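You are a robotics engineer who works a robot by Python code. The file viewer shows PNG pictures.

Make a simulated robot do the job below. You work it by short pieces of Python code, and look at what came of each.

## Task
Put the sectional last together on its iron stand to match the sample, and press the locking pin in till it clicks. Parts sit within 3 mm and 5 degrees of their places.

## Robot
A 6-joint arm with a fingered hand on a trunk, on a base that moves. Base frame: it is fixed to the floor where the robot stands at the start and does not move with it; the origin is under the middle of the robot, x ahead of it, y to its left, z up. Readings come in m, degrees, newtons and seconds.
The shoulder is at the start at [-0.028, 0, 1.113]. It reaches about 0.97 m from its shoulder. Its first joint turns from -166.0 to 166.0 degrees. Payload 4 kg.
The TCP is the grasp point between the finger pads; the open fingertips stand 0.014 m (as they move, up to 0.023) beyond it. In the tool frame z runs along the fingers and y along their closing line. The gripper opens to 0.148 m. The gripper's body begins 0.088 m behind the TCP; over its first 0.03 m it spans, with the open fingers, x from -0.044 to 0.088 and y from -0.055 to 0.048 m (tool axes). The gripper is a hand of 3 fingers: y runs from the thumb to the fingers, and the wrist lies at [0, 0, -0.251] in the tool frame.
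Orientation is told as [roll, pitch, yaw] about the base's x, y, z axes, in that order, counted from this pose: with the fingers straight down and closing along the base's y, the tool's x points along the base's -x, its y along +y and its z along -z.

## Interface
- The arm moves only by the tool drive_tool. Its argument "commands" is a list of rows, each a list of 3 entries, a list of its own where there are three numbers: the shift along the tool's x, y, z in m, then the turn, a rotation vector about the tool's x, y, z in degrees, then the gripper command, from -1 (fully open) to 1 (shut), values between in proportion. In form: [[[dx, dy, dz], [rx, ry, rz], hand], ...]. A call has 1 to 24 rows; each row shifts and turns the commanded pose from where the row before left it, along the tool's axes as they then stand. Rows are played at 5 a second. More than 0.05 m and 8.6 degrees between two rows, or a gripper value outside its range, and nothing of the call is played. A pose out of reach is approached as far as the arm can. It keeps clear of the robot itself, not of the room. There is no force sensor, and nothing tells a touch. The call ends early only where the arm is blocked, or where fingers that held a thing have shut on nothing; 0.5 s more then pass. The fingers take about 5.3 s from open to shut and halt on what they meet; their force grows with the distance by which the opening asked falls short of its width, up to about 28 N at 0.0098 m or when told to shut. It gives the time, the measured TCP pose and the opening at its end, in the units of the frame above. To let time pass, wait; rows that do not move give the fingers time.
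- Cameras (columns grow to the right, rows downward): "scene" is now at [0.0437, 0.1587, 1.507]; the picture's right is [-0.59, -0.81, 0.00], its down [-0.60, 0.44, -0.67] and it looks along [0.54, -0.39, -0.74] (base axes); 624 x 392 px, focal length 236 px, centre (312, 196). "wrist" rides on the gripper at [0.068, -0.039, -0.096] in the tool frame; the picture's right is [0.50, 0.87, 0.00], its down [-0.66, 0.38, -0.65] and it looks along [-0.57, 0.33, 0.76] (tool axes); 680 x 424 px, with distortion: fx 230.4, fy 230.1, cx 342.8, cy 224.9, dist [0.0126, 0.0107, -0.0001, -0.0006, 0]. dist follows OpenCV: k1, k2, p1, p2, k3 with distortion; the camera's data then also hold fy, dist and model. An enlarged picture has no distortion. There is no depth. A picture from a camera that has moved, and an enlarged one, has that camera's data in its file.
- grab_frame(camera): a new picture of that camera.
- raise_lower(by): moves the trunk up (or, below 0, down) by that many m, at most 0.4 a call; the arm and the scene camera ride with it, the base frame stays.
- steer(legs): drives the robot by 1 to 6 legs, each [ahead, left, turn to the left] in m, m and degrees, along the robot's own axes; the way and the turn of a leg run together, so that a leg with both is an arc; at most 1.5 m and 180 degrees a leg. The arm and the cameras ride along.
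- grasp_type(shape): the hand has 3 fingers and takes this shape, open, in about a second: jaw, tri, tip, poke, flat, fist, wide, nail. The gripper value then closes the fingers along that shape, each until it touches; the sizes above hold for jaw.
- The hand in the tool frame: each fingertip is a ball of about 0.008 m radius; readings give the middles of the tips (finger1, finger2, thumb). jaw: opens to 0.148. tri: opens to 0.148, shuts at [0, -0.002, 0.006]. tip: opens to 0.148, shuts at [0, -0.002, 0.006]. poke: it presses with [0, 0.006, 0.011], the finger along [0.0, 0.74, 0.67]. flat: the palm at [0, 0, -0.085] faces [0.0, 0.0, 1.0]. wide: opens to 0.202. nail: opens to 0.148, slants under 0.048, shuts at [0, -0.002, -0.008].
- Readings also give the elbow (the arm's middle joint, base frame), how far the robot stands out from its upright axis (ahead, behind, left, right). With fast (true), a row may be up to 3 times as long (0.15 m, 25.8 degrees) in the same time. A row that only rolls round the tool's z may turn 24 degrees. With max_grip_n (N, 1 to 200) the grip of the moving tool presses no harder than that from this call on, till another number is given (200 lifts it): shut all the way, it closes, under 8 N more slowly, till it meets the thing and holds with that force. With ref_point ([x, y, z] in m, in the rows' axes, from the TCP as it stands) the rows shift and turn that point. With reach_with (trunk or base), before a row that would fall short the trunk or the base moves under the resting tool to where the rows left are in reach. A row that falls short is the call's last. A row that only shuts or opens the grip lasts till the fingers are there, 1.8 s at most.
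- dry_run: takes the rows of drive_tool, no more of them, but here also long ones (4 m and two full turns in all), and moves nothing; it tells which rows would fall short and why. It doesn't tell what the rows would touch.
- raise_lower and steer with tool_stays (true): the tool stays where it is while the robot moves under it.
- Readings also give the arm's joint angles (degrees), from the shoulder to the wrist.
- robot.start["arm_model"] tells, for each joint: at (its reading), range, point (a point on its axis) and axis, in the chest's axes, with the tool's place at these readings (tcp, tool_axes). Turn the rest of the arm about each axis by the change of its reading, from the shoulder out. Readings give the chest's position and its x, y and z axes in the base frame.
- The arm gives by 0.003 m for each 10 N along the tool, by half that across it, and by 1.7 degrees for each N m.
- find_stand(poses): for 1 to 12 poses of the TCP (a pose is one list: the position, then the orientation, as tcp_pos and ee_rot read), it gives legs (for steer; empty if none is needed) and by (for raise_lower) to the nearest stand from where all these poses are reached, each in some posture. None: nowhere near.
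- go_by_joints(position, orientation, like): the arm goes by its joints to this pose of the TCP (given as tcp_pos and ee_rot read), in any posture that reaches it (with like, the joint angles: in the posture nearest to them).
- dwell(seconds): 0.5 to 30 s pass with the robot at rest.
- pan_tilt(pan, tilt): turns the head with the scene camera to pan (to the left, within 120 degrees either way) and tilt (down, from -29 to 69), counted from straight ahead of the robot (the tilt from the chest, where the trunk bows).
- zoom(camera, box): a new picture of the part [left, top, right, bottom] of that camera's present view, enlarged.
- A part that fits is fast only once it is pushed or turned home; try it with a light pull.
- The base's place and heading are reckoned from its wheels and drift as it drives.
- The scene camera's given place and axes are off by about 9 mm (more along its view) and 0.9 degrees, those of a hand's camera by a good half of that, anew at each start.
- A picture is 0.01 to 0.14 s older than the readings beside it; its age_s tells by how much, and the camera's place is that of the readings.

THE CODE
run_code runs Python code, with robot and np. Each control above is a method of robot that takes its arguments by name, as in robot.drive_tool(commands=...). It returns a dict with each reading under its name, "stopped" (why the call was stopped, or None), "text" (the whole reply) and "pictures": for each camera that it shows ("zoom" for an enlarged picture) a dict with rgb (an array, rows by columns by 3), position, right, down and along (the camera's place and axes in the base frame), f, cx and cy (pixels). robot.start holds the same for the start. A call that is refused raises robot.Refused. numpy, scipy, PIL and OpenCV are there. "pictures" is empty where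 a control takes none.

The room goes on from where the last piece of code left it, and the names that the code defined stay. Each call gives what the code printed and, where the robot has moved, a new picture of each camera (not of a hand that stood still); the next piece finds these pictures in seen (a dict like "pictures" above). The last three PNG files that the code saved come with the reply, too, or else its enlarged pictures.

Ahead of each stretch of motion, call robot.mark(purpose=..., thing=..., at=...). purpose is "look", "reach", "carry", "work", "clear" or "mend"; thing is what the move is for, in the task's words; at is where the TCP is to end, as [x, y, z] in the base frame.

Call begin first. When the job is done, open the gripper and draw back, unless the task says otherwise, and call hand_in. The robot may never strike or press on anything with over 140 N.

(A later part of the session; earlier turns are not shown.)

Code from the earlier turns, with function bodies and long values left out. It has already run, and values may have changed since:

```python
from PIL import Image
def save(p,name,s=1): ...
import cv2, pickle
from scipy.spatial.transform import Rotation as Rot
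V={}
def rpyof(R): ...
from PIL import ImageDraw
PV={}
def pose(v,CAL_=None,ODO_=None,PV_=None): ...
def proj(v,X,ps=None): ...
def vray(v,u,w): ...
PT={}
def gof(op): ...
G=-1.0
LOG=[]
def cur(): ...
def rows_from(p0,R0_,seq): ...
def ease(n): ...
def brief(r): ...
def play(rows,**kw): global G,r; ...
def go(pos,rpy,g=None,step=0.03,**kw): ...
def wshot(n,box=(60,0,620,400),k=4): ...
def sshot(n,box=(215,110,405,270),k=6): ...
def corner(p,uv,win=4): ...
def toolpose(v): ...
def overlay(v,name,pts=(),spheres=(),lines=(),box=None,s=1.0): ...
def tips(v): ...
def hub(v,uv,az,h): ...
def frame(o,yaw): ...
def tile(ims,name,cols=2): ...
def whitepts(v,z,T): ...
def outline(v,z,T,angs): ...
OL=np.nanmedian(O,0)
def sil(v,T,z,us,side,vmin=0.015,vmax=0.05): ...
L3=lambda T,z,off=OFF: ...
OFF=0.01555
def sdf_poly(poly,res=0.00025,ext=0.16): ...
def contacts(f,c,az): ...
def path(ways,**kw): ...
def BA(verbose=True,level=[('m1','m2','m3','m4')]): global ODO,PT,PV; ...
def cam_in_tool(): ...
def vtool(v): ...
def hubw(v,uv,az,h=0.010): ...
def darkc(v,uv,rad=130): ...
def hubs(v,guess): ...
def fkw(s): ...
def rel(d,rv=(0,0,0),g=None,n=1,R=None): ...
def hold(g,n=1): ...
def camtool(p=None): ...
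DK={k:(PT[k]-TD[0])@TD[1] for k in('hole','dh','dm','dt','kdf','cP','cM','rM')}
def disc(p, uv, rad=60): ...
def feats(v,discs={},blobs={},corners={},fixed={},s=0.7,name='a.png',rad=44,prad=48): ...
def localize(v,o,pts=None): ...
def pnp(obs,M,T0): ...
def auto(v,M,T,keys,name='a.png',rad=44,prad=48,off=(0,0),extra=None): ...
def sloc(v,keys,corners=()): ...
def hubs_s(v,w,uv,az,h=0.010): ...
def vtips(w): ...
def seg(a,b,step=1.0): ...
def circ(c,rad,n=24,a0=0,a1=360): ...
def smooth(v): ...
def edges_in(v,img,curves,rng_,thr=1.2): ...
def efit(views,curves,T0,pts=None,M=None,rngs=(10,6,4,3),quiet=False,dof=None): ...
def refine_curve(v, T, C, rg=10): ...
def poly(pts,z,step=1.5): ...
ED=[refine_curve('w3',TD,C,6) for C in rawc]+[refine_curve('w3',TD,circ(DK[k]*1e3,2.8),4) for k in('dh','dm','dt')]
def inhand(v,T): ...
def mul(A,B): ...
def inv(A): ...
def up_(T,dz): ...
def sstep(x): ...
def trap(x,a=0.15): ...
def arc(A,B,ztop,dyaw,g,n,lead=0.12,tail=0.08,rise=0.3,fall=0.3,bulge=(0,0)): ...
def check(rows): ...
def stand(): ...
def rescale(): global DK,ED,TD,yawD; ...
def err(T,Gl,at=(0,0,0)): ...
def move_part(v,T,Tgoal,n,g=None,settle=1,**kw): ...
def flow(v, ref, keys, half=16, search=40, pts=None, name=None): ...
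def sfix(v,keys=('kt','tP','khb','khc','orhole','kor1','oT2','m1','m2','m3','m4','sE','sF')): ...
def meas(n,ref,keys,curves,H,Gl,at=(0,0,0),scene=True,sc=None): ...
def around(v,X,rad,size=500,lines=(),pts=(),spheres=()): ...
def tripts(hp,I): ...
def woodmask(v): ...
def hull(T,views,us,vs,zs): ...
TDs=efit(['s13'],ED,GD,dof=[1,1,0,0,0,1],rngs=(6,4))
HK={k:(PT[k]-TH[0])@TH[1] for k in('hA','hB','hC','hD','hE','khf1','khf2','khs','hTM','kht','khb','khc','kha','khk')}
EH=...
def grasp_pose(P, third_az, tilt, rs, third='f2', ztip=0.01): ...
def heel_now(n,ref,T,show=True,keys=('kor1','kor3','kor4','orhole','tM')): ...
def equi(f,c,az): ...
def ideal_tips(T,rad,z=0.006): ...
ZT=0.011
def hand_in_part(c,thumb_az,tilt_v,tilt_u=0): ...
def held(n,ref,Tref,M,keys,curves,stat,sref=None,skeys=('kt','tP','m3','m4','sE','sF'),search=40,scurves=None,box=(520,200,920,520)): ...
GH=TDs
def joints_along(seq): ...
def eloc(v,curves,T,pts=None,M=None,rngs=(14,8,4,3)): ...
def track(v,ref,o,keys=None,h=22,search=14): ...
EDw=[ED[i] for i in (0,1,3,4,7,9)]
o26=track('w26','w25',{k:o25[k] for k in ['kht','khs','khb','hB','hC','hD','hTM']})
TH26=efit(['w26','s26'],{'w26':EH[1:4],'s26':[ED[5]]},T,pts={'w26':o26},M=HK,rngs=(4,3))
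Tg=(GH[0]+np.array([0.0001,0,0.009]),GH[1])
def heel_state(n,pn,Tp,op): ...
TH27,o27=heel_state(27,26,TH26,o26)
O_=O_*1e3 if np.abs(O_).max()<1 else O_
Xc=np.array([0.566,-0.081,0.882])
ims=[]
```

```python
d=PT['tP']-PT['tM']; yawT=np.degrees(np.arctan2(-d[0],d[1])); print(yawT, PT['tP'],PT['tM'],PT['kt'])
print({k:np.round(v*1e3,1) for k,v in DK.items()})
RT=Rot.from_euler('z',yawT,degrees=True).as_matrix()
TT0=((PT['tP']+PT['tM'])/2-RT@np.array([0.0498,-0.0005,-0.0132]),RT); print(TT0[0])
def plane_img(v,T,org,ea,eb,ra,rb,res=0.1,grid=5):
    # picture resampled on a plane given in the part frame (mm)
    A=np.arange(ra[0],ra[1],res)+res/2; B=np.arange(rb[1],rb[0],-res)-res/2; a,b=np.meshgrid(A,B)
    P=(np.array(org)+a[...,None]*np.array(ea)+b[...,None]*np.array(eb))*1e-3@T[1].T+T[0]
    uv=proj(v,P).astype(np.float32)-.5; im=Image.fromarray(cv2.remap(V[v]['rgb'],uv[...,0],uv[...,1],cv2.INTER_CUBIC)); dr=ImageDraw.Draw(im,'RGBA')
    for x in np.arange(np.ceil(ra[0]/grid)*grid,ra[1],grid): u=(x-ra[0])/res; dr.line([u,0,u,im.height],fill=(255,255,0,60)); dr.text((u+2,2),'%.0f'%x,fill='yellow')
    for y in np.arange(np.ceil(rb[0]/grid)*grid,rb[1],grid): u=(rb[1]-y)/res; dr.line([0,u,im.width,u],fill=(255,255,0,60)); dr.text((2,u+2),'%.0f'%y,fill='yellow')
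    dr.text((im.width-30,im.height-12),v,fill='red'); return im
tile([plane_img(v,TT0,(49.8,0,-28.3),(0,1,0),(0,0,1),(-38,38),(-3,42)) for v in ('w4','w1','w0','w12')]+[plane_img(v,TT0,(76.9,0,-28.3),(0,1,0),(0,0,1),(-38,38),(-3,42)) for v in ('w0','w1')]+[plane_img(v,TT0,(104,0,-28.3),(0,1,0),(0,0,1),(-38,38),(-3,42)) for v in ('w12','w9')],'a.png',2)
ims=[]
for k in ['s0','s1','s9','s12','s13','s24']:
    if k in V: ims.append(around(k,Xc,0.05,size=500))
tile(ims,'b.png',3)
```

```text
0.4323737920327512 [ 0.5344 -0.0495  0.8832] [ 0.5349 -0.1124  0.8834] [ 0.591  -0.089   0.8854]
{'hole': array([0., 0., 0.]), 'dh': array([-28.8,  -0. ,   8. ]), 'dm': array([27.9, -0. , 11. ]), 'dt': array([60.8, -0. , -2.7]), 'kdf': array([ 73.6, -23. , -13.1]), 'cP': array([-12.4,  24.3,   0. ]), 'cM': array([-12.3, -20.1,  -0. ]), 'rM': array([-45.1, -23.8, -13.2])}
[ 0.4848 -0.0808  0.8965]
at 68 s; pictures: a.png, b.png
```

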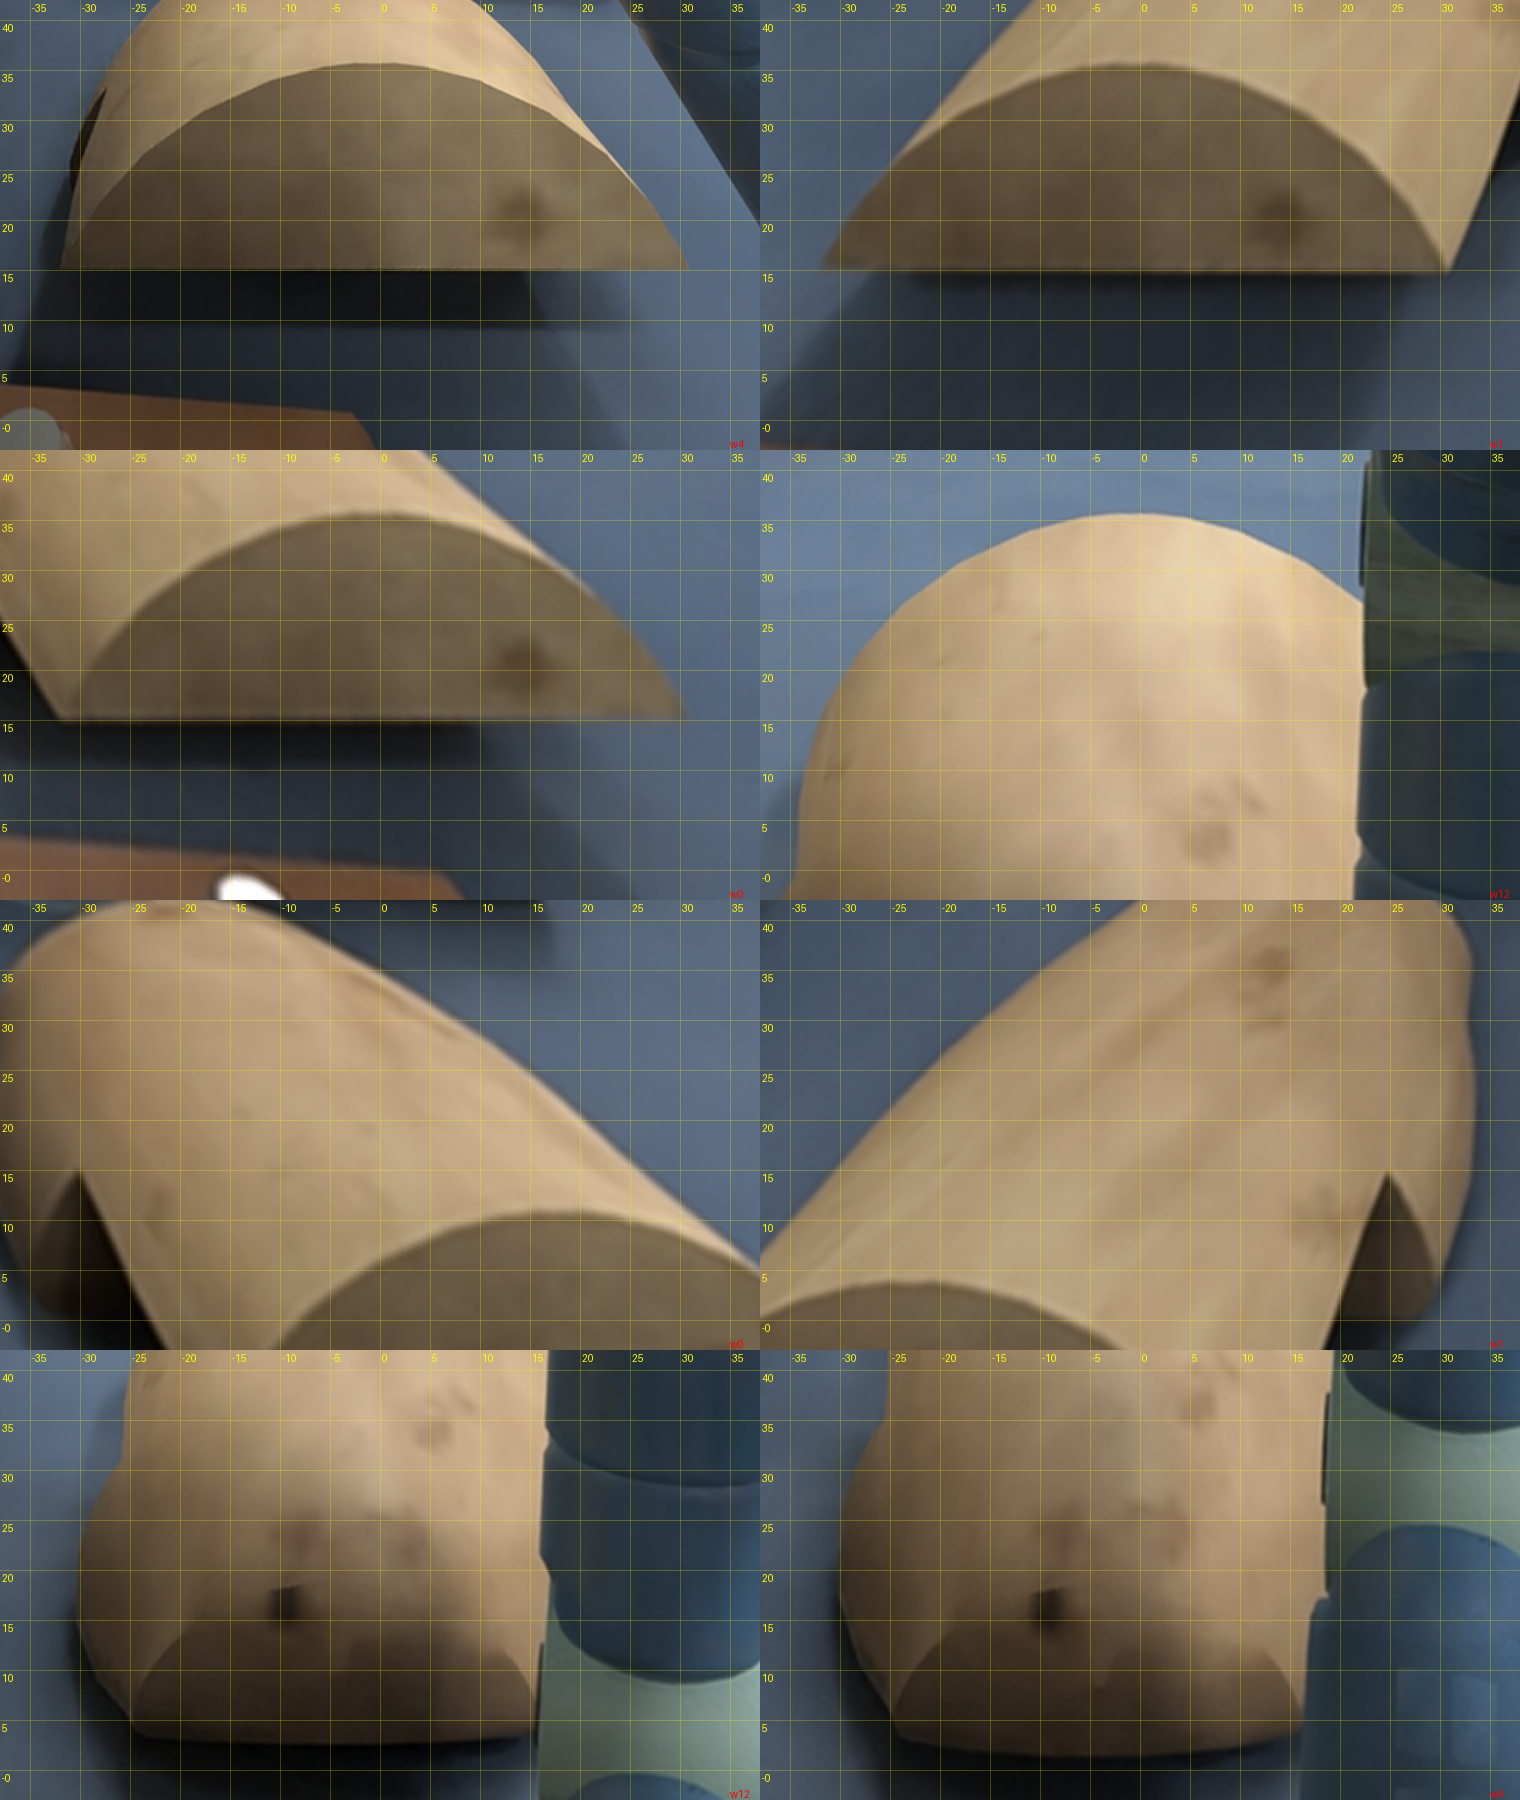

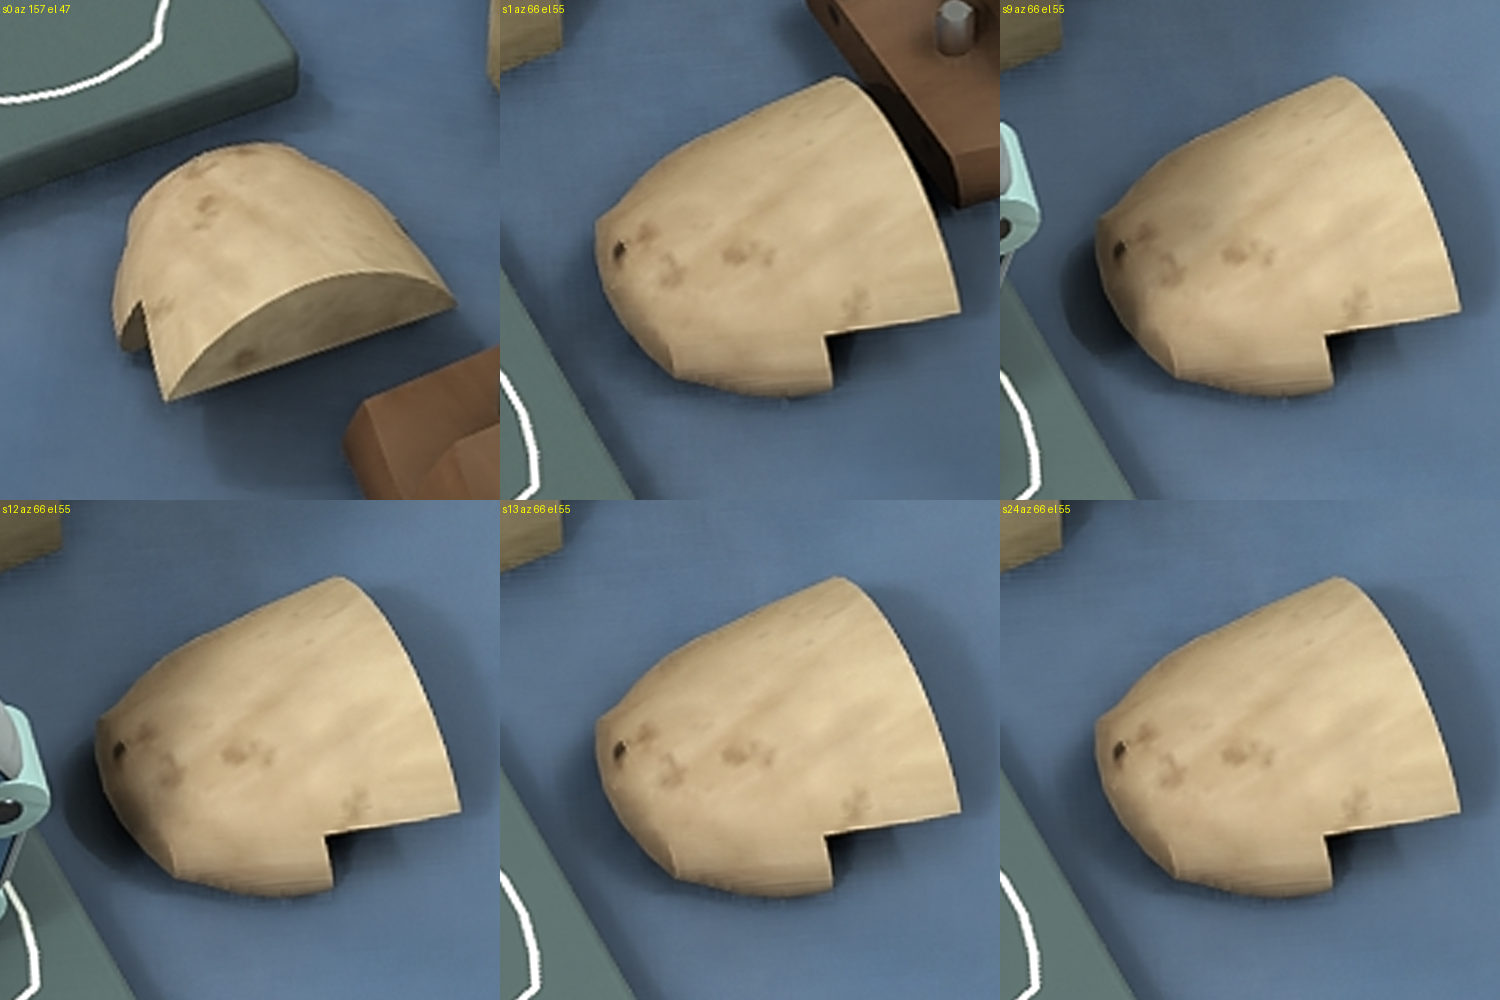

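```python
for s_ in LOG:
    tp=np.array(s_['fingertips']); print(s_.get('time'), np.round(s_['tcp_pos'],4), s_['ee_rot'], np.round(np.hypot(tp[:,0],tp[:,1])*1e3,1), np.round(np.degrees(np.arctan2(tp[:,1],tp[:,0]))), np.round(tp[:,2]*1e3,1), s_.get('opening'))
print(LOG[-1].keys())
ims=[Image.fromarray(V[k]['rgb']).crop((650,250,1650,1250)).resize((500,500)) for k in ['w14','w15','w16','w17','w18','w19','w20','w22','w23']]
tile(ims,'a.png',3)
```

```text
None [ 0.4225 -0.0546  1.0301] [0.0, -0.2, -57.0] [52.4 52.5 54.8] [ 30. 149. -90.] [6.  6.  6.1] 0.092
None [ 0.4874 -0.1207  0.9437] [-0.1, 0.0, -40.0] [54.  54.5 54.8] [ 30. 150. -90.] [5.8 5.3 6.1] 0.092
None [ 0.4872 -0.1177  0.8855] [0.0, 0.0, -44.4] [49.4 50.8 50.9] [ 30. 151. -90.] [6.  6.5 6. ] 0.0854
None [ 0.4892 -0.117   0.8867] [0.0, -0.1, -44.3] [45.1 45.8 50.5] [ 29. 151. -90.] [7.1 6.2 5.9] 0.0796
None [ 0.4903 -0.1149  0.8887] [0.1, 0.0, -44.4] [49.8 48.3 48.4] [ 30. 149. -90.] [6.2 6.5 5.4] 0.0807
None [ 0.4918 -0.1166  0.8878] [0.0, 0.1, -44.2] [41.3 34.1 41.6] [ 32. 151. -90.] [5.6 5.2 4.6] 0.065
None [ 0.4917 -0.1157  0.9033] [0.1, 0.0, -44.4] [41.3 33.6 41.6] [ 32. 151. -90.] [5.6 4.6 4.6] 0.0645
None [ 0.6566 -0.0716  0.9627] [1.0, 1.1, 170.1] [41.5 33.1 41.6] [ 31. 149. -90.] [4.9 4.5 4.6] 0.0642
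None [ 0.6874 -0.0641  0.9307] [0.7, 1.8, 141.8] [41.4 34.1 41.6] [ 30. 149. -90.] [5.4 6.4 4.6] 0.064
None [ 0.6857 -0.067   0.9183] [1.5, 0.9, 141.7] [41.4 34.1 41.6] [ 30. 149. -90.] [5.4 6.4 4.6] 0.064
None [ 0.6837 -0.0649  0.9114] [1.5, 0.8, 141.7] [41.4 34.1 41.6] [ 30. 149. -90.] [5.4 6.4 4.6] 0.0644
None [ 0.684  -0.0655  0.9016] [1.5, 0.8, 141.7] [41.4 34.1 41.1] [ 30. 149. -90.] [5.4 6.4 5.2] 0.0636
None [ 0.6843 -0.0653  0.9014] [1.5, 0.9, 141.7] [48.2 48.6 48.6] [ 29. 150. -90.] [6.7 5.9 6.8] 0.0812
None [ 0.5098 -0.1966  0.9616] [-0.2, -0.2, 158.6] [48.2 48.6 47.6] [ 29. 150. -90.] [6.7 5.9 5.6] 0.0804
None [ 0.5058 -0.1957  0.9003] [0.1, -0.3, 158.1] [48.2 48.6 47.6] [ 29. 150. -90.] [6.7 5.9 5.6] 0.0804
None [ 0.5058 -0.1951  0.9027] [0.4, 0.0, 158.2] [30.7 19.8 27.5] [ 39. 155. -90.] [4.4 1.5 3.6] 0.0455
None [ 0.5056 -0.1938  0.9138] [0.3, -0.1, 158.1] [27.3 13.8 25. ] [ 32. 143. -93.] [4.5 0.4 3.7] 0.0413
None [ 0.5049 -0.1933  0.9148] [0.3, -0.1, 158.1] [27.8 13.8 24. ] [ 30. 143. -89.] [4.4 0.4 4.6] 0.039
None [ 0.507  -0.1942  0.9146] [0.3, -0.1, 158.1] [43.7 43.3 43.9] [ 31. 152. -90.] [6.1 6.  5.5] 0.0717
None [ 0.5113 -0.197   0.9108] [7.8, -12.8, 162.5] [43.7 43.3 43.9] [ 31. 152. -90.] [6.1 6.  5.5] 0.0718
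None [ 0.5114 -0.1968  0.9113] [7.7, -12.8, 162.5] [29.7 25.  29.8] [ 33. 152. -91.] [4.8 5.1 6.1] 0.0436
None [ 0.4857 -0.2021  0.9039] [-3.2, 4.6, 162.3] [29.4 30.1 31.6] [ 28. 151. -89.] [6.6 6.  6.6] 0.0446
None [ 0.5338 -0.2008  0.9047] [-0.4, 13.6, -167.8] [46.4 46.7 47.4] [ 30. 151. -90.] [5.4 5.8 6.3] 0.0773
None [ 0.534  -0.1996  0.9067] [-0.4, 13.6, -167.8] [38.2 38.3 36.1] [ 31. 151. -90.] [6.6 6.3 5.8] 0.057
None [ 0.5338 -0.1999  0.9072] [-0.4, 13.5, -167.8] [27.1 30.5 33.6] [ 40. 142. -89.] [3.7 3.5 6.5] 0.0506
None [ 0.5339 -0.2001  0.9072] [-0.3, 13.5, -167.8] [26.4 29.3 35.4] [ 39. 142. -90.] [3.5 4.  5.9] 0.051
None [ 0.5342 -0.2     0.9072] [-0.3, 13.6, -167.8] [25.4 28.4 36.2] [ 35. 144. -89.] [4.2 3.9 6.2] 0.0512
None [ 0.5304 -0.1988  0.9198] [-0.4, 13.6, -167.8] [26.5 28.5 36.2] [ 33. 147. -89.] [4.1 3.6 6.2] 0.0514
None [ 0.6967 -0.0693  1.0008] [-0.5, 14.8, -47.6] [27.  28.5 36.2] [ 32. 147. -89.] [4.  3.6 6.2] 0.0516
None [ 0.7851 -0.0522  0.9585] [1.1, 14.9, 0.5] [27.  28.5 36.2] [ 32. 147. -89.] [4.  3.6 6.2] 0.0516
None [ 0.7789 -0.0524  0.946 ] [2.0, 15.6, 0.4] [27.  28.5 36.2] [ 32. 147. -89.] [4.  3.6 6.2] 0.0516
None [ 0.778  -0.0518  0.9313] [2.2, 16.1, 0.4] [27.  28.5 36.2] [ 32. 147. -89.] [4.  3.6 6.2] 0.0516
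None [ 0.7796 -0.0515  0.9209] [2.3, 16.2, 0.3] [27.6 28.5 36.2] [ 29. 147. -89.] [3.5 3.6 6.2] 0.0516
dict_keys(['stopped', 'text', 'clock', 'tcp_pos', 'ee_rot', 'opening', 'shape', 'fingertips', 'joint angles', 'elbow', "joints allow a turn about the tool's z of", 'trunk travel left (down, up)', 'robot x, y, heading', 'stands out', 'chest position', 'chest axes', 'head pan, tilt'])
at 68 s; pictures: a.png
```

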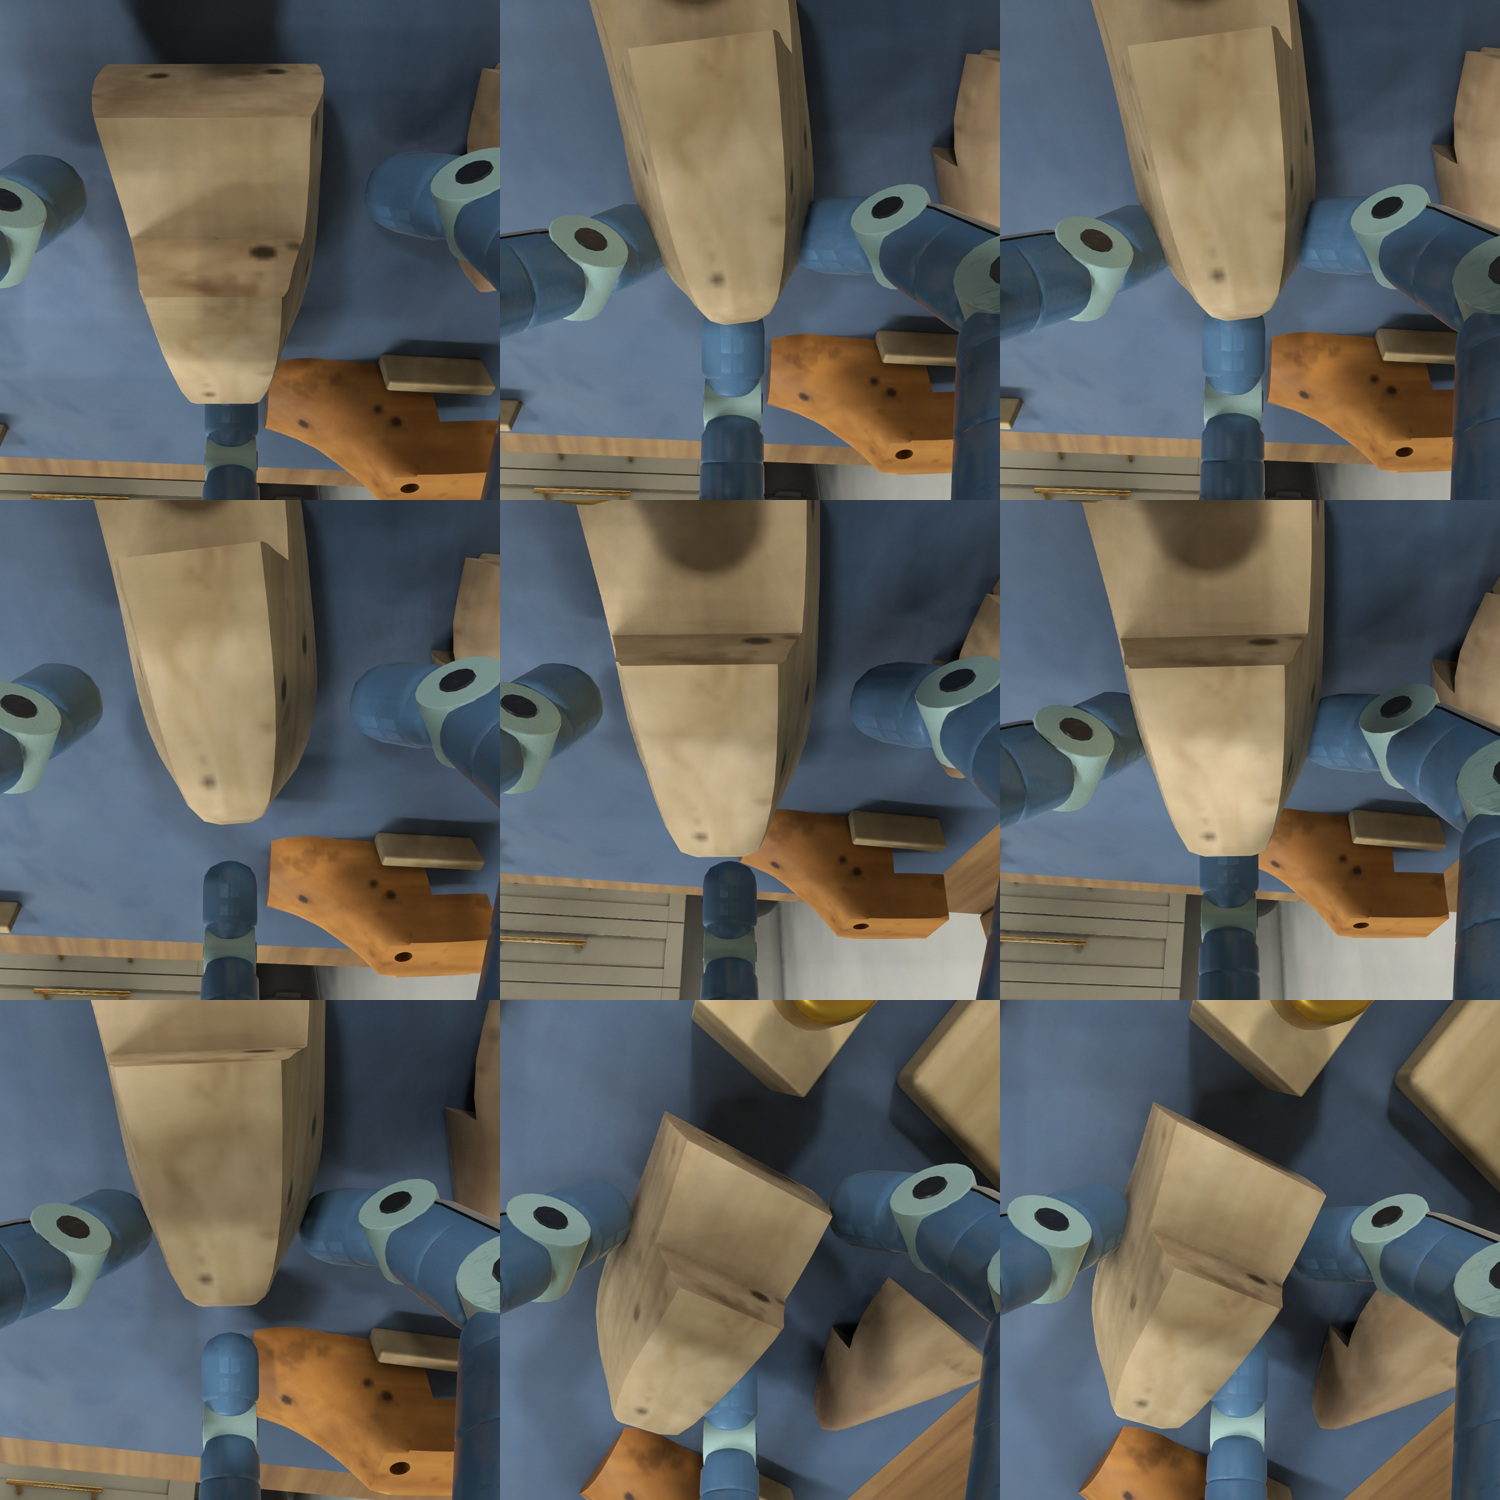

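```python
print([k for k in V if k[0]=='s'])
ims=[]
for w,s in [('w14','s14'),('w21','s21'),('w26','s26'),('w6','s6')]:
    tp=vtips(w)
    for i in range(3):
        for v in (w,s):
            if v in V: ims.append(around(v,tp[i],0.026,size=300,spheres=[(tp[i],0.008)],pts=[tp[i]]))
tile(ims,'a.png',6)
```

```text
['s0', 's1', 's2', 's3', 's4', 's5', 's6', 's7', 's8', 's9', 's10', 's11', 's12', 's13', 's15', 's17', 's18', 's19', 's20', 's21', 's22', 's23', 's24', 's25', 's26', 's27', 's28']
at 68 s; pictures: a.png
```

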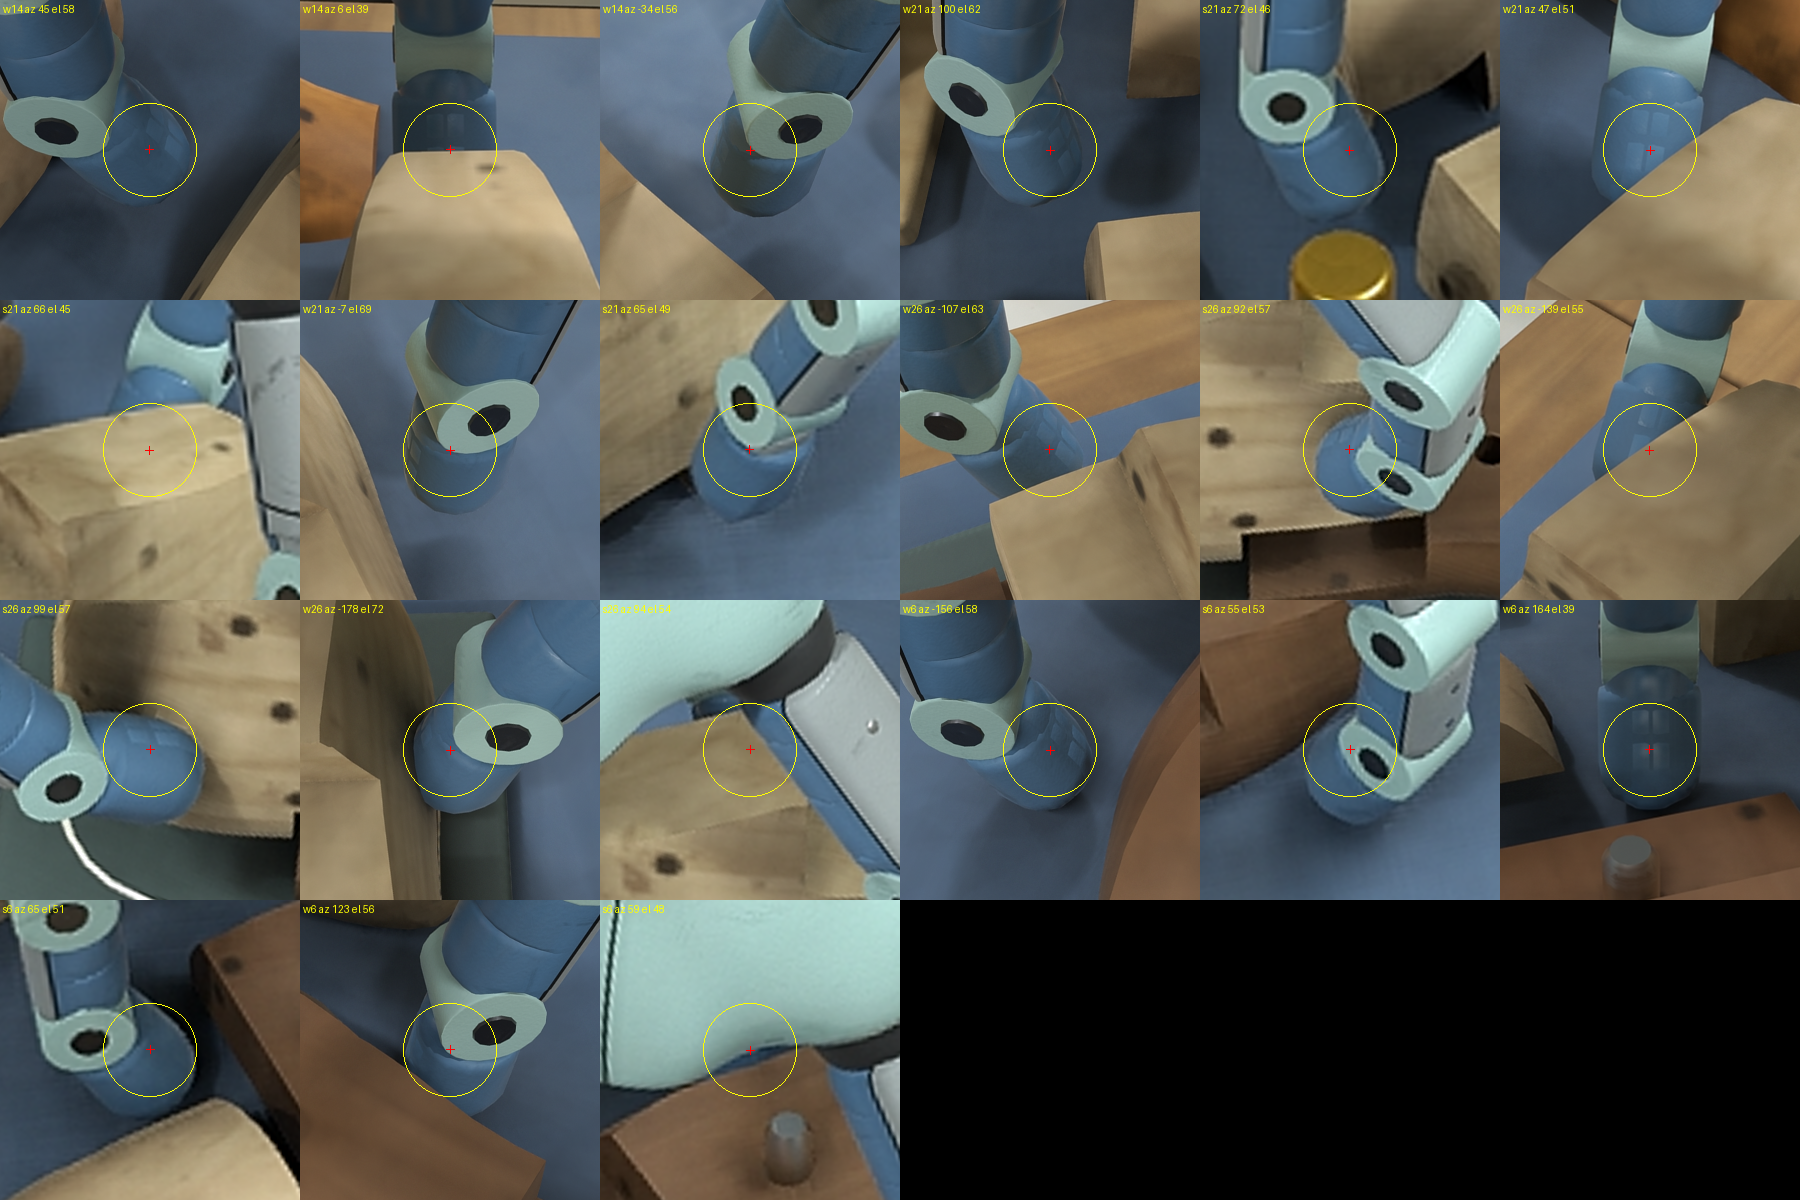

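```python
HT=grasp_pose(np.array([0.072,-0.00245,0.014-0.0283]),-4.5,15,0.0412,ztip=ZT)
GT=mul(TT0,HT); PTo=mul(GH,HT); print(GT[0],rpyof(GT[1]),PTo[0],rpyof(PTo[1]))
print((ideal_tips(HT,0.0412,ZT)+[0,0,0.0283])*1e3); print((ideal_tips(HT,0.048,ZT)+[0,0,0.0283])*1e3); print((ideal_tips(HT,0.027,ZT)+[0,0,0.0283])*1e3)
print('cam',(HT[0]+HT[1]@cam_in_tool()[0]+[0,0,0.0283])*1e3)
def boxd(P,T,lo,hi):
    q=(P-T[0])@T[1]*1e3; lo,hi=np.array(lo),np.array(hi); d=np.maximum(lo-q,q-hi); return np.linalg.norm(np.maximum(d,0),axis=-1)+np.minimum(d.max(-1),0)
W0=(np.zeros(3),np.eye(3))
BX={'heel':(GH,(-90,-22,-28),(-34,22,41)),'ledge':(GH,(-34,-20,-28),(-12,22,23)),'dark':(GH,(-12,-30,-28),(50,30,0)),'dm':(GH,(23,-4,0),(32,4,11)),'darkf':(GH,(50,-33,-28),(77,33,-3)),
    'stand':(GH,(-104,-46,-45),(124,46,-28.3)),'pin':(W0,(582,-175,900),(600,-157,937)),'block':(W0,(576,-182,860),(607,-151,908)),'sample':(W0,(610,-290,860),(830,-175,965))}
def clear(seq,rad,names=None):
    out={}
    for i,(p,R,*_) in enumerate(seq):
        rr=rad[i] if np.ndim(rad) else rad
        S=[(ideal_tips((p,R),rr,ZT),8.5),(ideal_tips((p,R),rr+0.009,-0.008),10),(ideal_tips((p,R),0.040+rr*0.55,-0.040),12),((p+R@cam_in_tool()[0])[None],22)]
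        for k in (names or BX):
            d=min(boxd(P,*BX[k]).min()-a for P,a in S)
            if k not in out or d<out[k][0]: out[k]=(round(float(d),1),i)
    print(out)
A=vtool('w28'); gT=gof(0.080)
seq=arc(A,up_(GT,0.030),0.988,-34,gT,17,lead=0.17,tail=0.06,rise=0.36,fall=0.42)
clear(seq,0.048); rows=rows_from(*A,seq); check(rows); joints_along(seq)
print(np.round([s[0] for s in seq],3))
```

```text
[ 0.5738 -0.0839  0.8981] [  7.6307 -12.9525 -34.9351] [ 0.644  -0.0661  0.9126] [  7.6307 -12.9525 147.7923]
[[ 74.7994  33.1203  14.    ]
 [131.5102  -7.1336  29.995 ]
 [ 69.2006 -38.0203  14.    ]]
[[ 71.9875  39.2487  13.12  ]
 [138.0582  -7.6489  31.755 ]
 [ 65.4645 -43.6334  13.12  ]]
[[ 80.6715  20.3225  15.8376]
 [117.8363  -6.0574  26.3198]
 [ 77.0023 -26.2987  15.8376]]
cam [ -6.5123   7.9779 101.8891]
{'heel': (0.5, 3), 'ledge': (8.5, 0), 'dark': (10.3, 0), 'dm': (36.3, 0), 'darkf': (32.2, 16), 'stand': (14.3, 0), 'pin': (27.5, 13), 'block': (28.7, 16), 'sample': (40.7, 11)}
17 rows; max step 0.022616259225371173 max turn 4.143871994212872
min [ -30.4   15.7    0.    96.7  -19.8   42.6 -172.5    0. ] max [  10.256   30.613    0.     110.291   24.655   61.205 -134.692    0.   ] end [  10.2   22.8    0.   110.2   24.7   42.6 -172.5    0. ]
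[[ 0.781 -0.052  0.927]
 [ 0.781 -0.052  0.939]
 [ 0.781 -0.052  0.954]
 [ 0.775 -0.053  0.97 ]
 [ 0.76  -0.056  0.982]
 [ 0.742 -0.058  0.988]
 [ 0.723 -0.061  0.988]
 [ 0.704 -0.064  0.988]
 [ 0.686 -0.067  0.988]
 [ 0.667 -0.07   0.988]
 [ 0.648 -0.073  0.984]
 [ 0.63  -0.075  0.975]
 [ 0.611 -0.078  0.963]
 [ 0.592 -0.081  0.951]
 [ 0.578 -0.083  0.94 ]
 [ 0.574 -0.084  0.931]
 [ 0.574 -0.084  0.928]]
at 68 s; pictures: none, as the robot has not moved
```

```python
print([ (j['range']) for j in robot.start['arm_model']['joints']] if 'joints' in robot.start['arm_model'] else robot.start['arm_model'])
def refine_on(v,T,C,axis,rg=8):
    e=edges_in(v,smooth(v),[C@T[1].T+T[0]],rg); out=[]
    for _,i,P,_ in e:
        o_,d=vray(v,*P); o_=(o_-T[0])@T[1]; d=d@T[1]; out.append(o_+d*(C[i,axis]-o_[axis])/d[axis])
    return np.array(out)
def poly(P,step=1.0): return np.vstack([seg(a,b,step)[:-1] for a,b in zip(P[:-1],P[1:])])
vh=[(-30.8,17),(-28.2,21.7),(-23.6,26.7),(-17.9,31),(-11,34),(-5,35.5),(-0.5,35.75),(4,35.4),(10,34),(16.7,30.9),(22.5,26.7),(27,21.7),(29.8,17)]
dome=poly([(49.8,v,h-28.3) for v,h in vh],1.5)
dome2=refine_on('w4',TT0,dome,0,3); print(len(dome),len(dome2))
eP=refine_on('s13',TT0,seg((51,30.6,-13.2),(75.5,24.9,-13.2)),2,3); eM=refine_on('w13',TT0,seg((51,-32,-13.2),(75.5,-30.5,-13.2)),2,10)
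print(np.round(eP[::2]*1e3,1).tolist()); print(np.round(eM[::2]*1e3,1).tolist())
sP=refine_on('w1',TT0,poly([(76.9,24.9,-14),(76.9,27.8,-18.3),(76.9,29.5,-23.3)]),0,3); print(np.round(sP*1e3+[0,0,28.3],1).tolist())
sM=refine_on('w3',TT0,poly([(76.9,-30.6,-14),(76.9,-33,-18.3),(76.9,-34.5,-23.3)]),0,4); print(np.round(sM*1e3+[0,0,28.3],1).tolist())
# the dark piece's matching low-step edges
dP=refine_on('w12',TDs,seg((62,28.3,-13.2),(75.5,24.9,-13.2)),2,6); dM=refine_on('s25',TDs,seg((51,-32,-13.2),(75.5,-30.5,-13.2)),2,3)
print(np.round(dM[::2]*1e3,1).tolist())
Ls=[C@TT0[1].T+TT0[0] for C in (dome,eP,eM,sP,sM)]
tile([around(k,Xc,0.045,size=500,lines=Ls) for k in ['w1','w3','w4','w13','s13','w2']],'a.png',3)
tile([plane_img(v,T_,(0,0,-13.2),(1,0,0),(0,1,0),(40,115),(-42,38),res=0.13) for v,T_ in (('s25',TDs),('s13',TT0),('w13',TT0))],'b.png',3)
```

```text
{'at': [45.3, 1.45, 0.0, 108.22, 6.48, 64.64, -137.79], 'range': [[-164.0, 164.0], [-84.0, 118.0], [0.0, 0.0], [2.0, 147.0], [-164.0, 164.0], [-115.0, 115.0], [-172.0, 172.0]], 'point': [[0.03, 0.0, -0.1675], [0.03, 0.0, 0.0], [0.032, -0.002, 0.1123], [0.0634, -0.0337, 0.3733], [0.1456, -0.1168, 0.3719], [0.3013, -0.2741, 0.2928], [0.3113, -0.2742, 0.2235]], 'axis': [[0.0, 0.0, -1.0], [0.7108, 0.7034, 0.0], [0.0, 0.0, 0.0], [0.7108, 0.7034, 0.0], [0.6623, -0.6693, -0.3366], [0.733, 0.6719, 0.1063], [0.1436, -0.0001, -0.9896]], 'slides': [False, False, False, False, False, False, False], 'tcp': [0.3373, -0.2742, 0.0447], 'tool_axes': [[-0.9896, 0.0, -0.1436], [0.0, 1.0, -0.0001], [0.1436, -0.0001, -0.9896]]}
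33 33
[[51.1, 30.8, -13.2], [53.1, 30.4, -13.2], [55.2, 30.0, -13.2], [57.3, 29.6, -13.2], [59.4, 29.3, -13.2], [61.4, 28.7, -13.2], [63.4, 28.1, -13.2], [65.4, 27.7, -13.2], [67.5, 27.2, -13.2], [69.5, 26.6, -13.2], [71.5, 26.1, -13.2], [73.6, 25.8, -13.2], [75.6, 25.3, -13.2]]
[[51.0, -32.0, -13.2], [53.2, -32.0, -13.2], [55.3, -32.0, -13.2], [57.5, -32.0, -13.2], [59.7, -31.9, -13.2], [61.8, -31.8, -13.2], [64.0, -31.7, -13.2], [66.0, -31.5, -13.2], [68.1, -31.2, -13.2], [70.2, -30.9, -13.2], [72.3, -30.6, -13.2], [74.4, -30.4, -13.2]]
[[76.9, 25.0, 14.4], [76.9, 25.7, 13.3], [76.9, 26.4, 12.2], [76.9, 27.0, 11.0], [76.9, 27.6, 9.8], [76.9, 28.2, 8.7], [76.9, 28.6, 7.5], [76.9, 29.0, 6.2]]
[[76.9, -30.7, 14.4], [76.9, -31.5, 13.0], [76.9, -32.3, 11.6], [76.9, -33.1, 10.1], [76.9, -33.7, 9.0], [76.9, -34.1, 7.7], [76.9, -34.5, 6.5]]
[[51.0, -32.1, -13.2], [53.1, -31.9, -13.2], [55.3, -31.8, -13.2], [57.4, -31.7, -13.2], [59.5, -31.7, -13.2], [61.6, -31.7, -13.2], [63.8, -31.6, -13.2], [65.9, -31.4, -13.2], [68.0, -31.1, -13.2], [70.2, -30.8, -13.2], [72.3, -30.4, -13.2], [74.4, -30.2, -13.2]]
at 68 s; pictures: a.png, b.png
```

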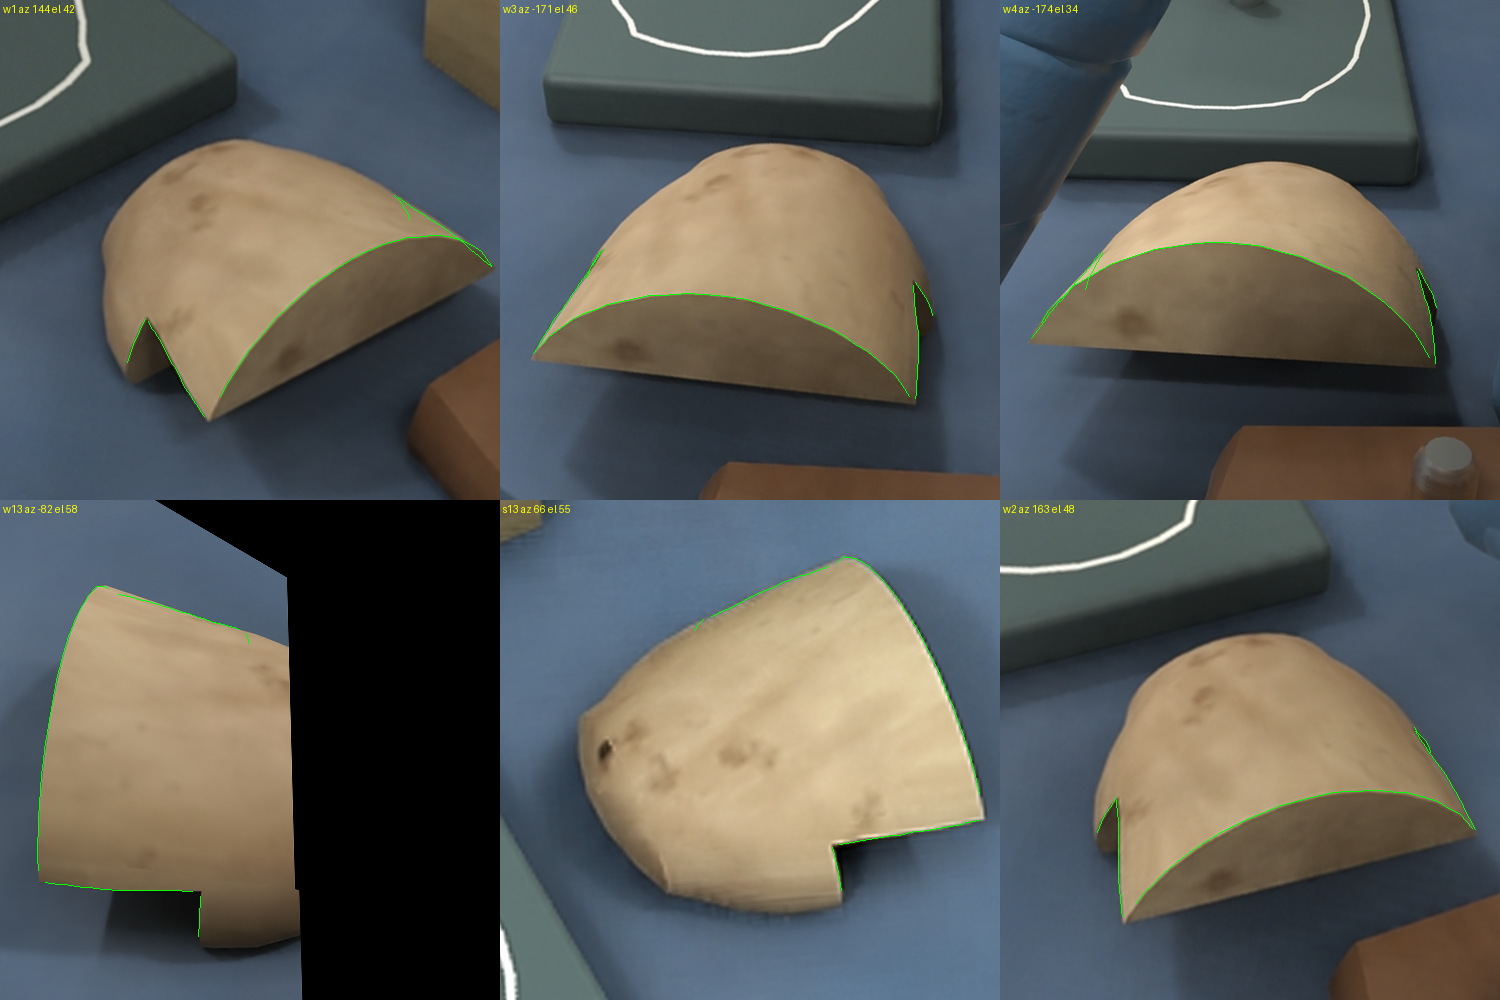

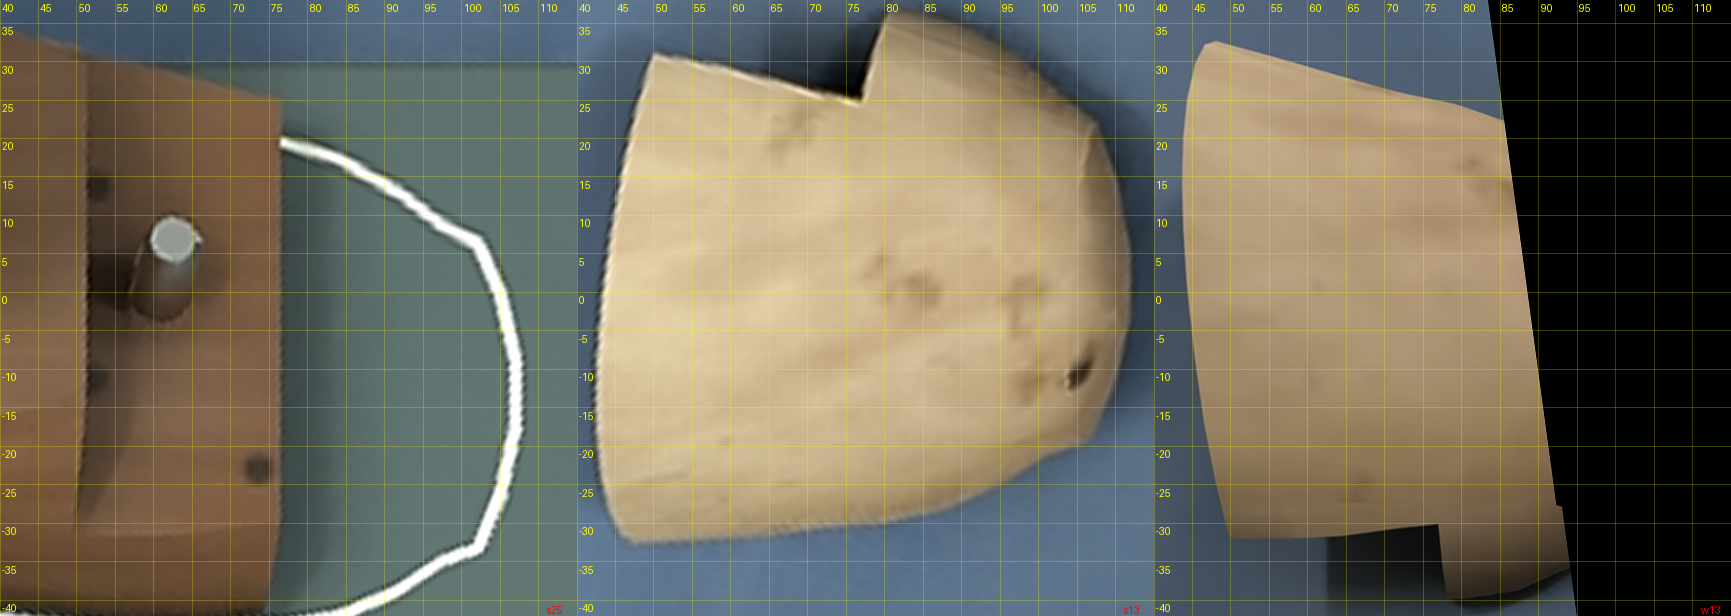

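```python
ET=[dome2,seg((49.8,-30,-13.2),(49.8,29,-13.2)),eP,eM,sP,sM]
TK={k:TT0[1].T@(PT[k]-TT0[0]) for k in ('tP','tM','kt')}; TK['ktr']=np.array([49.8,14,20.3-28.3])*1e-3
HT=grasp_pose(np.array([0.0703,-0.0022,0.0142-0.0283]),-2,13,0.043,ztip=ZT)
GT=mul(TT0,HT); PTo=mul(GH,HT); print(GT[0],rpyof(GT[1]),PTo[0],rpyof(PTo[1]))
gT=gof(0.082)
seq=arc(A,up_(GT,0.028),0.988,-32,gT,18,lead=0.21,tail=0.06,rise=0.36,fall=0.42)
clear(seq+[GT],0.049); rows=rows_from(*A,seq); check(rows); joints_along(seq+[GT])
print(robot.dry_run(commands=rows_from(*A,seq+[(*GT,gT)]))['text'][:600])
robot.mark(purpose='clear',thing='heel of the last',at=[float(a) for a in A[0]+[0,0,0.06]])
play(hold(gT,1))
```

```text
[ 0.5736 -0.083   0.8979] [  6.5847 -11.2338 -32.2159] [ 0.6443 -0.067   0.9124] [  6.5847 -11.2338 150.5114]
{'heel': (2.3, 3), 'ledge': (9.3, 0), 'dark': (10.3, 0), 'dm': (36.2, 0), 'darkf': (20.7, 18), 'stand': (7.0, 18), 'pin': (25.4, 14), 'block': (27.5, 15), 'sample': (38.7, 12)}
18 rows; max step 0.022381105224906637 max turn 3.8378519073179587
min [ -30.5   16.1    0.    96.3  -19.8   38.9 -173.6    0. ] max [   9.218   30.659    0.     110.534   23.077   62.239 -134.672    0.   ] end [   9.1   26.     0.   110.5   23.1   38.9 -173.6    0. ]
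every row is in reach
fingertips at the last pose, as now bent (base frame): [[0.56, -0.059, 0.889], [0.601, -0.082, 0.898], [0.555, -0.114, 0.886]]
t 69.5 tcp [0.7796, -0.0506, 0.9198] [2.2, 16.0, 0.3] open 0.0823 stopped None 
 tips [[0.0419, 0.0242, 0.0066], [-0.0426, 0.0239, 0.0059], [-0.0008, -0.0488, 0.006]] radii [48.4 48.8 48.8] 
 q [-30.0, 30.8, 0.0, 98.4, -20.0, 56.0, -134.5] chest [0.5705, 0.4172, 1.1176] {"joints allow a turn about the tool's z of": [300.0, -30.0]}
at 70 s; pictures: scene, wrist
```

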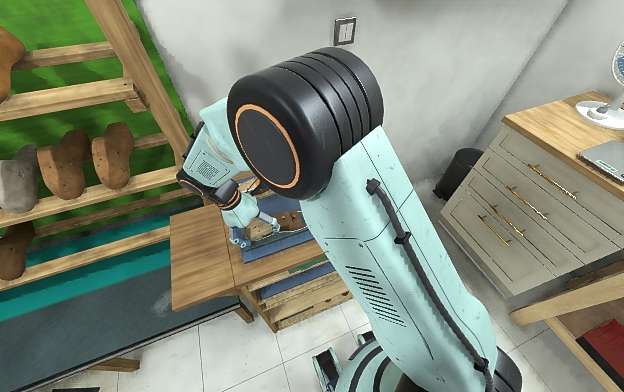

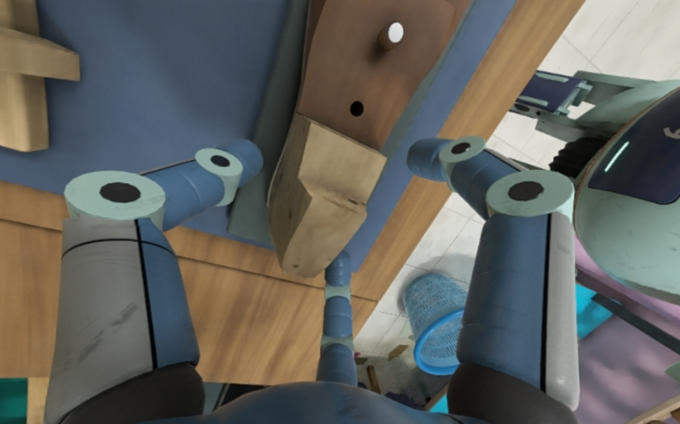

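```python
wshot('w29'); sshot('s29',(215,150,330,270)); PV['w29']=PV['w28'].copy()
od=feats('w29',discs={'dm':proj('w29',TDs[1]@DK['dm']+TDs[0])*.7},blobs={'hole':proj('w29',TDs[0])*.7})
eloc('w29',[ED[i] for i in (3,4,7,9)],TDs,od,DK,rngs=(4,3,3))
HT=grasp_pose(np.array([0.0703,-0.0022,0.0142-0.0283]),-0.5,11.5,0.043,ztip=ZT)
GT=mul(TT0,HT); PTo=mul(GH,HT); A=vtool('w29'); print(A[0],rpyof(A[1]))
seq=arc(A,up_(GT,0.026),0.990,-31,gT,18,lead=0.22,tail=0.06,rise=0.36,fall=0.42)
clear(seq+[GT],0.049); rows=rows_from(*A,seq); check(rows); Q=joints_along(seq+[GT])
assert Q[:,6].min()>-170.8
robot.mark(purpose='reach',thing='round toe of the last',at=[float(a) for a in GT[0]])
play(rows)
wshot('w30'); sshot('s30'); overlay('w30','a.png',lines=[C@TT0[1].T+TT0[0] for C in ET]+[C@TDs[1].T+TDs[0] for C in ED],s=0.7); save(V['s30'],'b.png')
```

```text
efit [ 0.7342 -0.0653  0.9097] [   0.        0.     -176.8403] n 69 inl 43 med 0.74
w29 eloc [ 0.9023 -0.3631 -0.0995]
[ 0.7813 -0.0523  0.9198] [ 2.1642 16.2421  0.4114]
{'heel': (2.6, 3), 'ledge': (9.3, 0), 'dark': (8.5, 0), 'dm': (36.0, 0), 'darkf': (19.0, 18), 'stand': (5.2, 18), 'pin': (23.9, 14), 'block': (26.3, 15), 'sample': (38.8, 12)}
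18 rows; max step 0.02306392153143396 max turn 3.7109087560257525
min [ -30.6   16.1    0.    96.4  -20.    38.5 -172.3    0. ] max [   8.404   30.768    0.     110.517   20.565   62.694 -134.563    0.   ] end [   8.3   25.9    0.   110.5   20.6   38.5 -172.3    0. ]
Traceback (most recent call last):
  File "code84", line 8, in <module>
    assert Q[:,6].min()>-170.8
           ^^^^^^^^^^^^^^^^^^^
AssertionError
at 70 s; pictures: a.png
```

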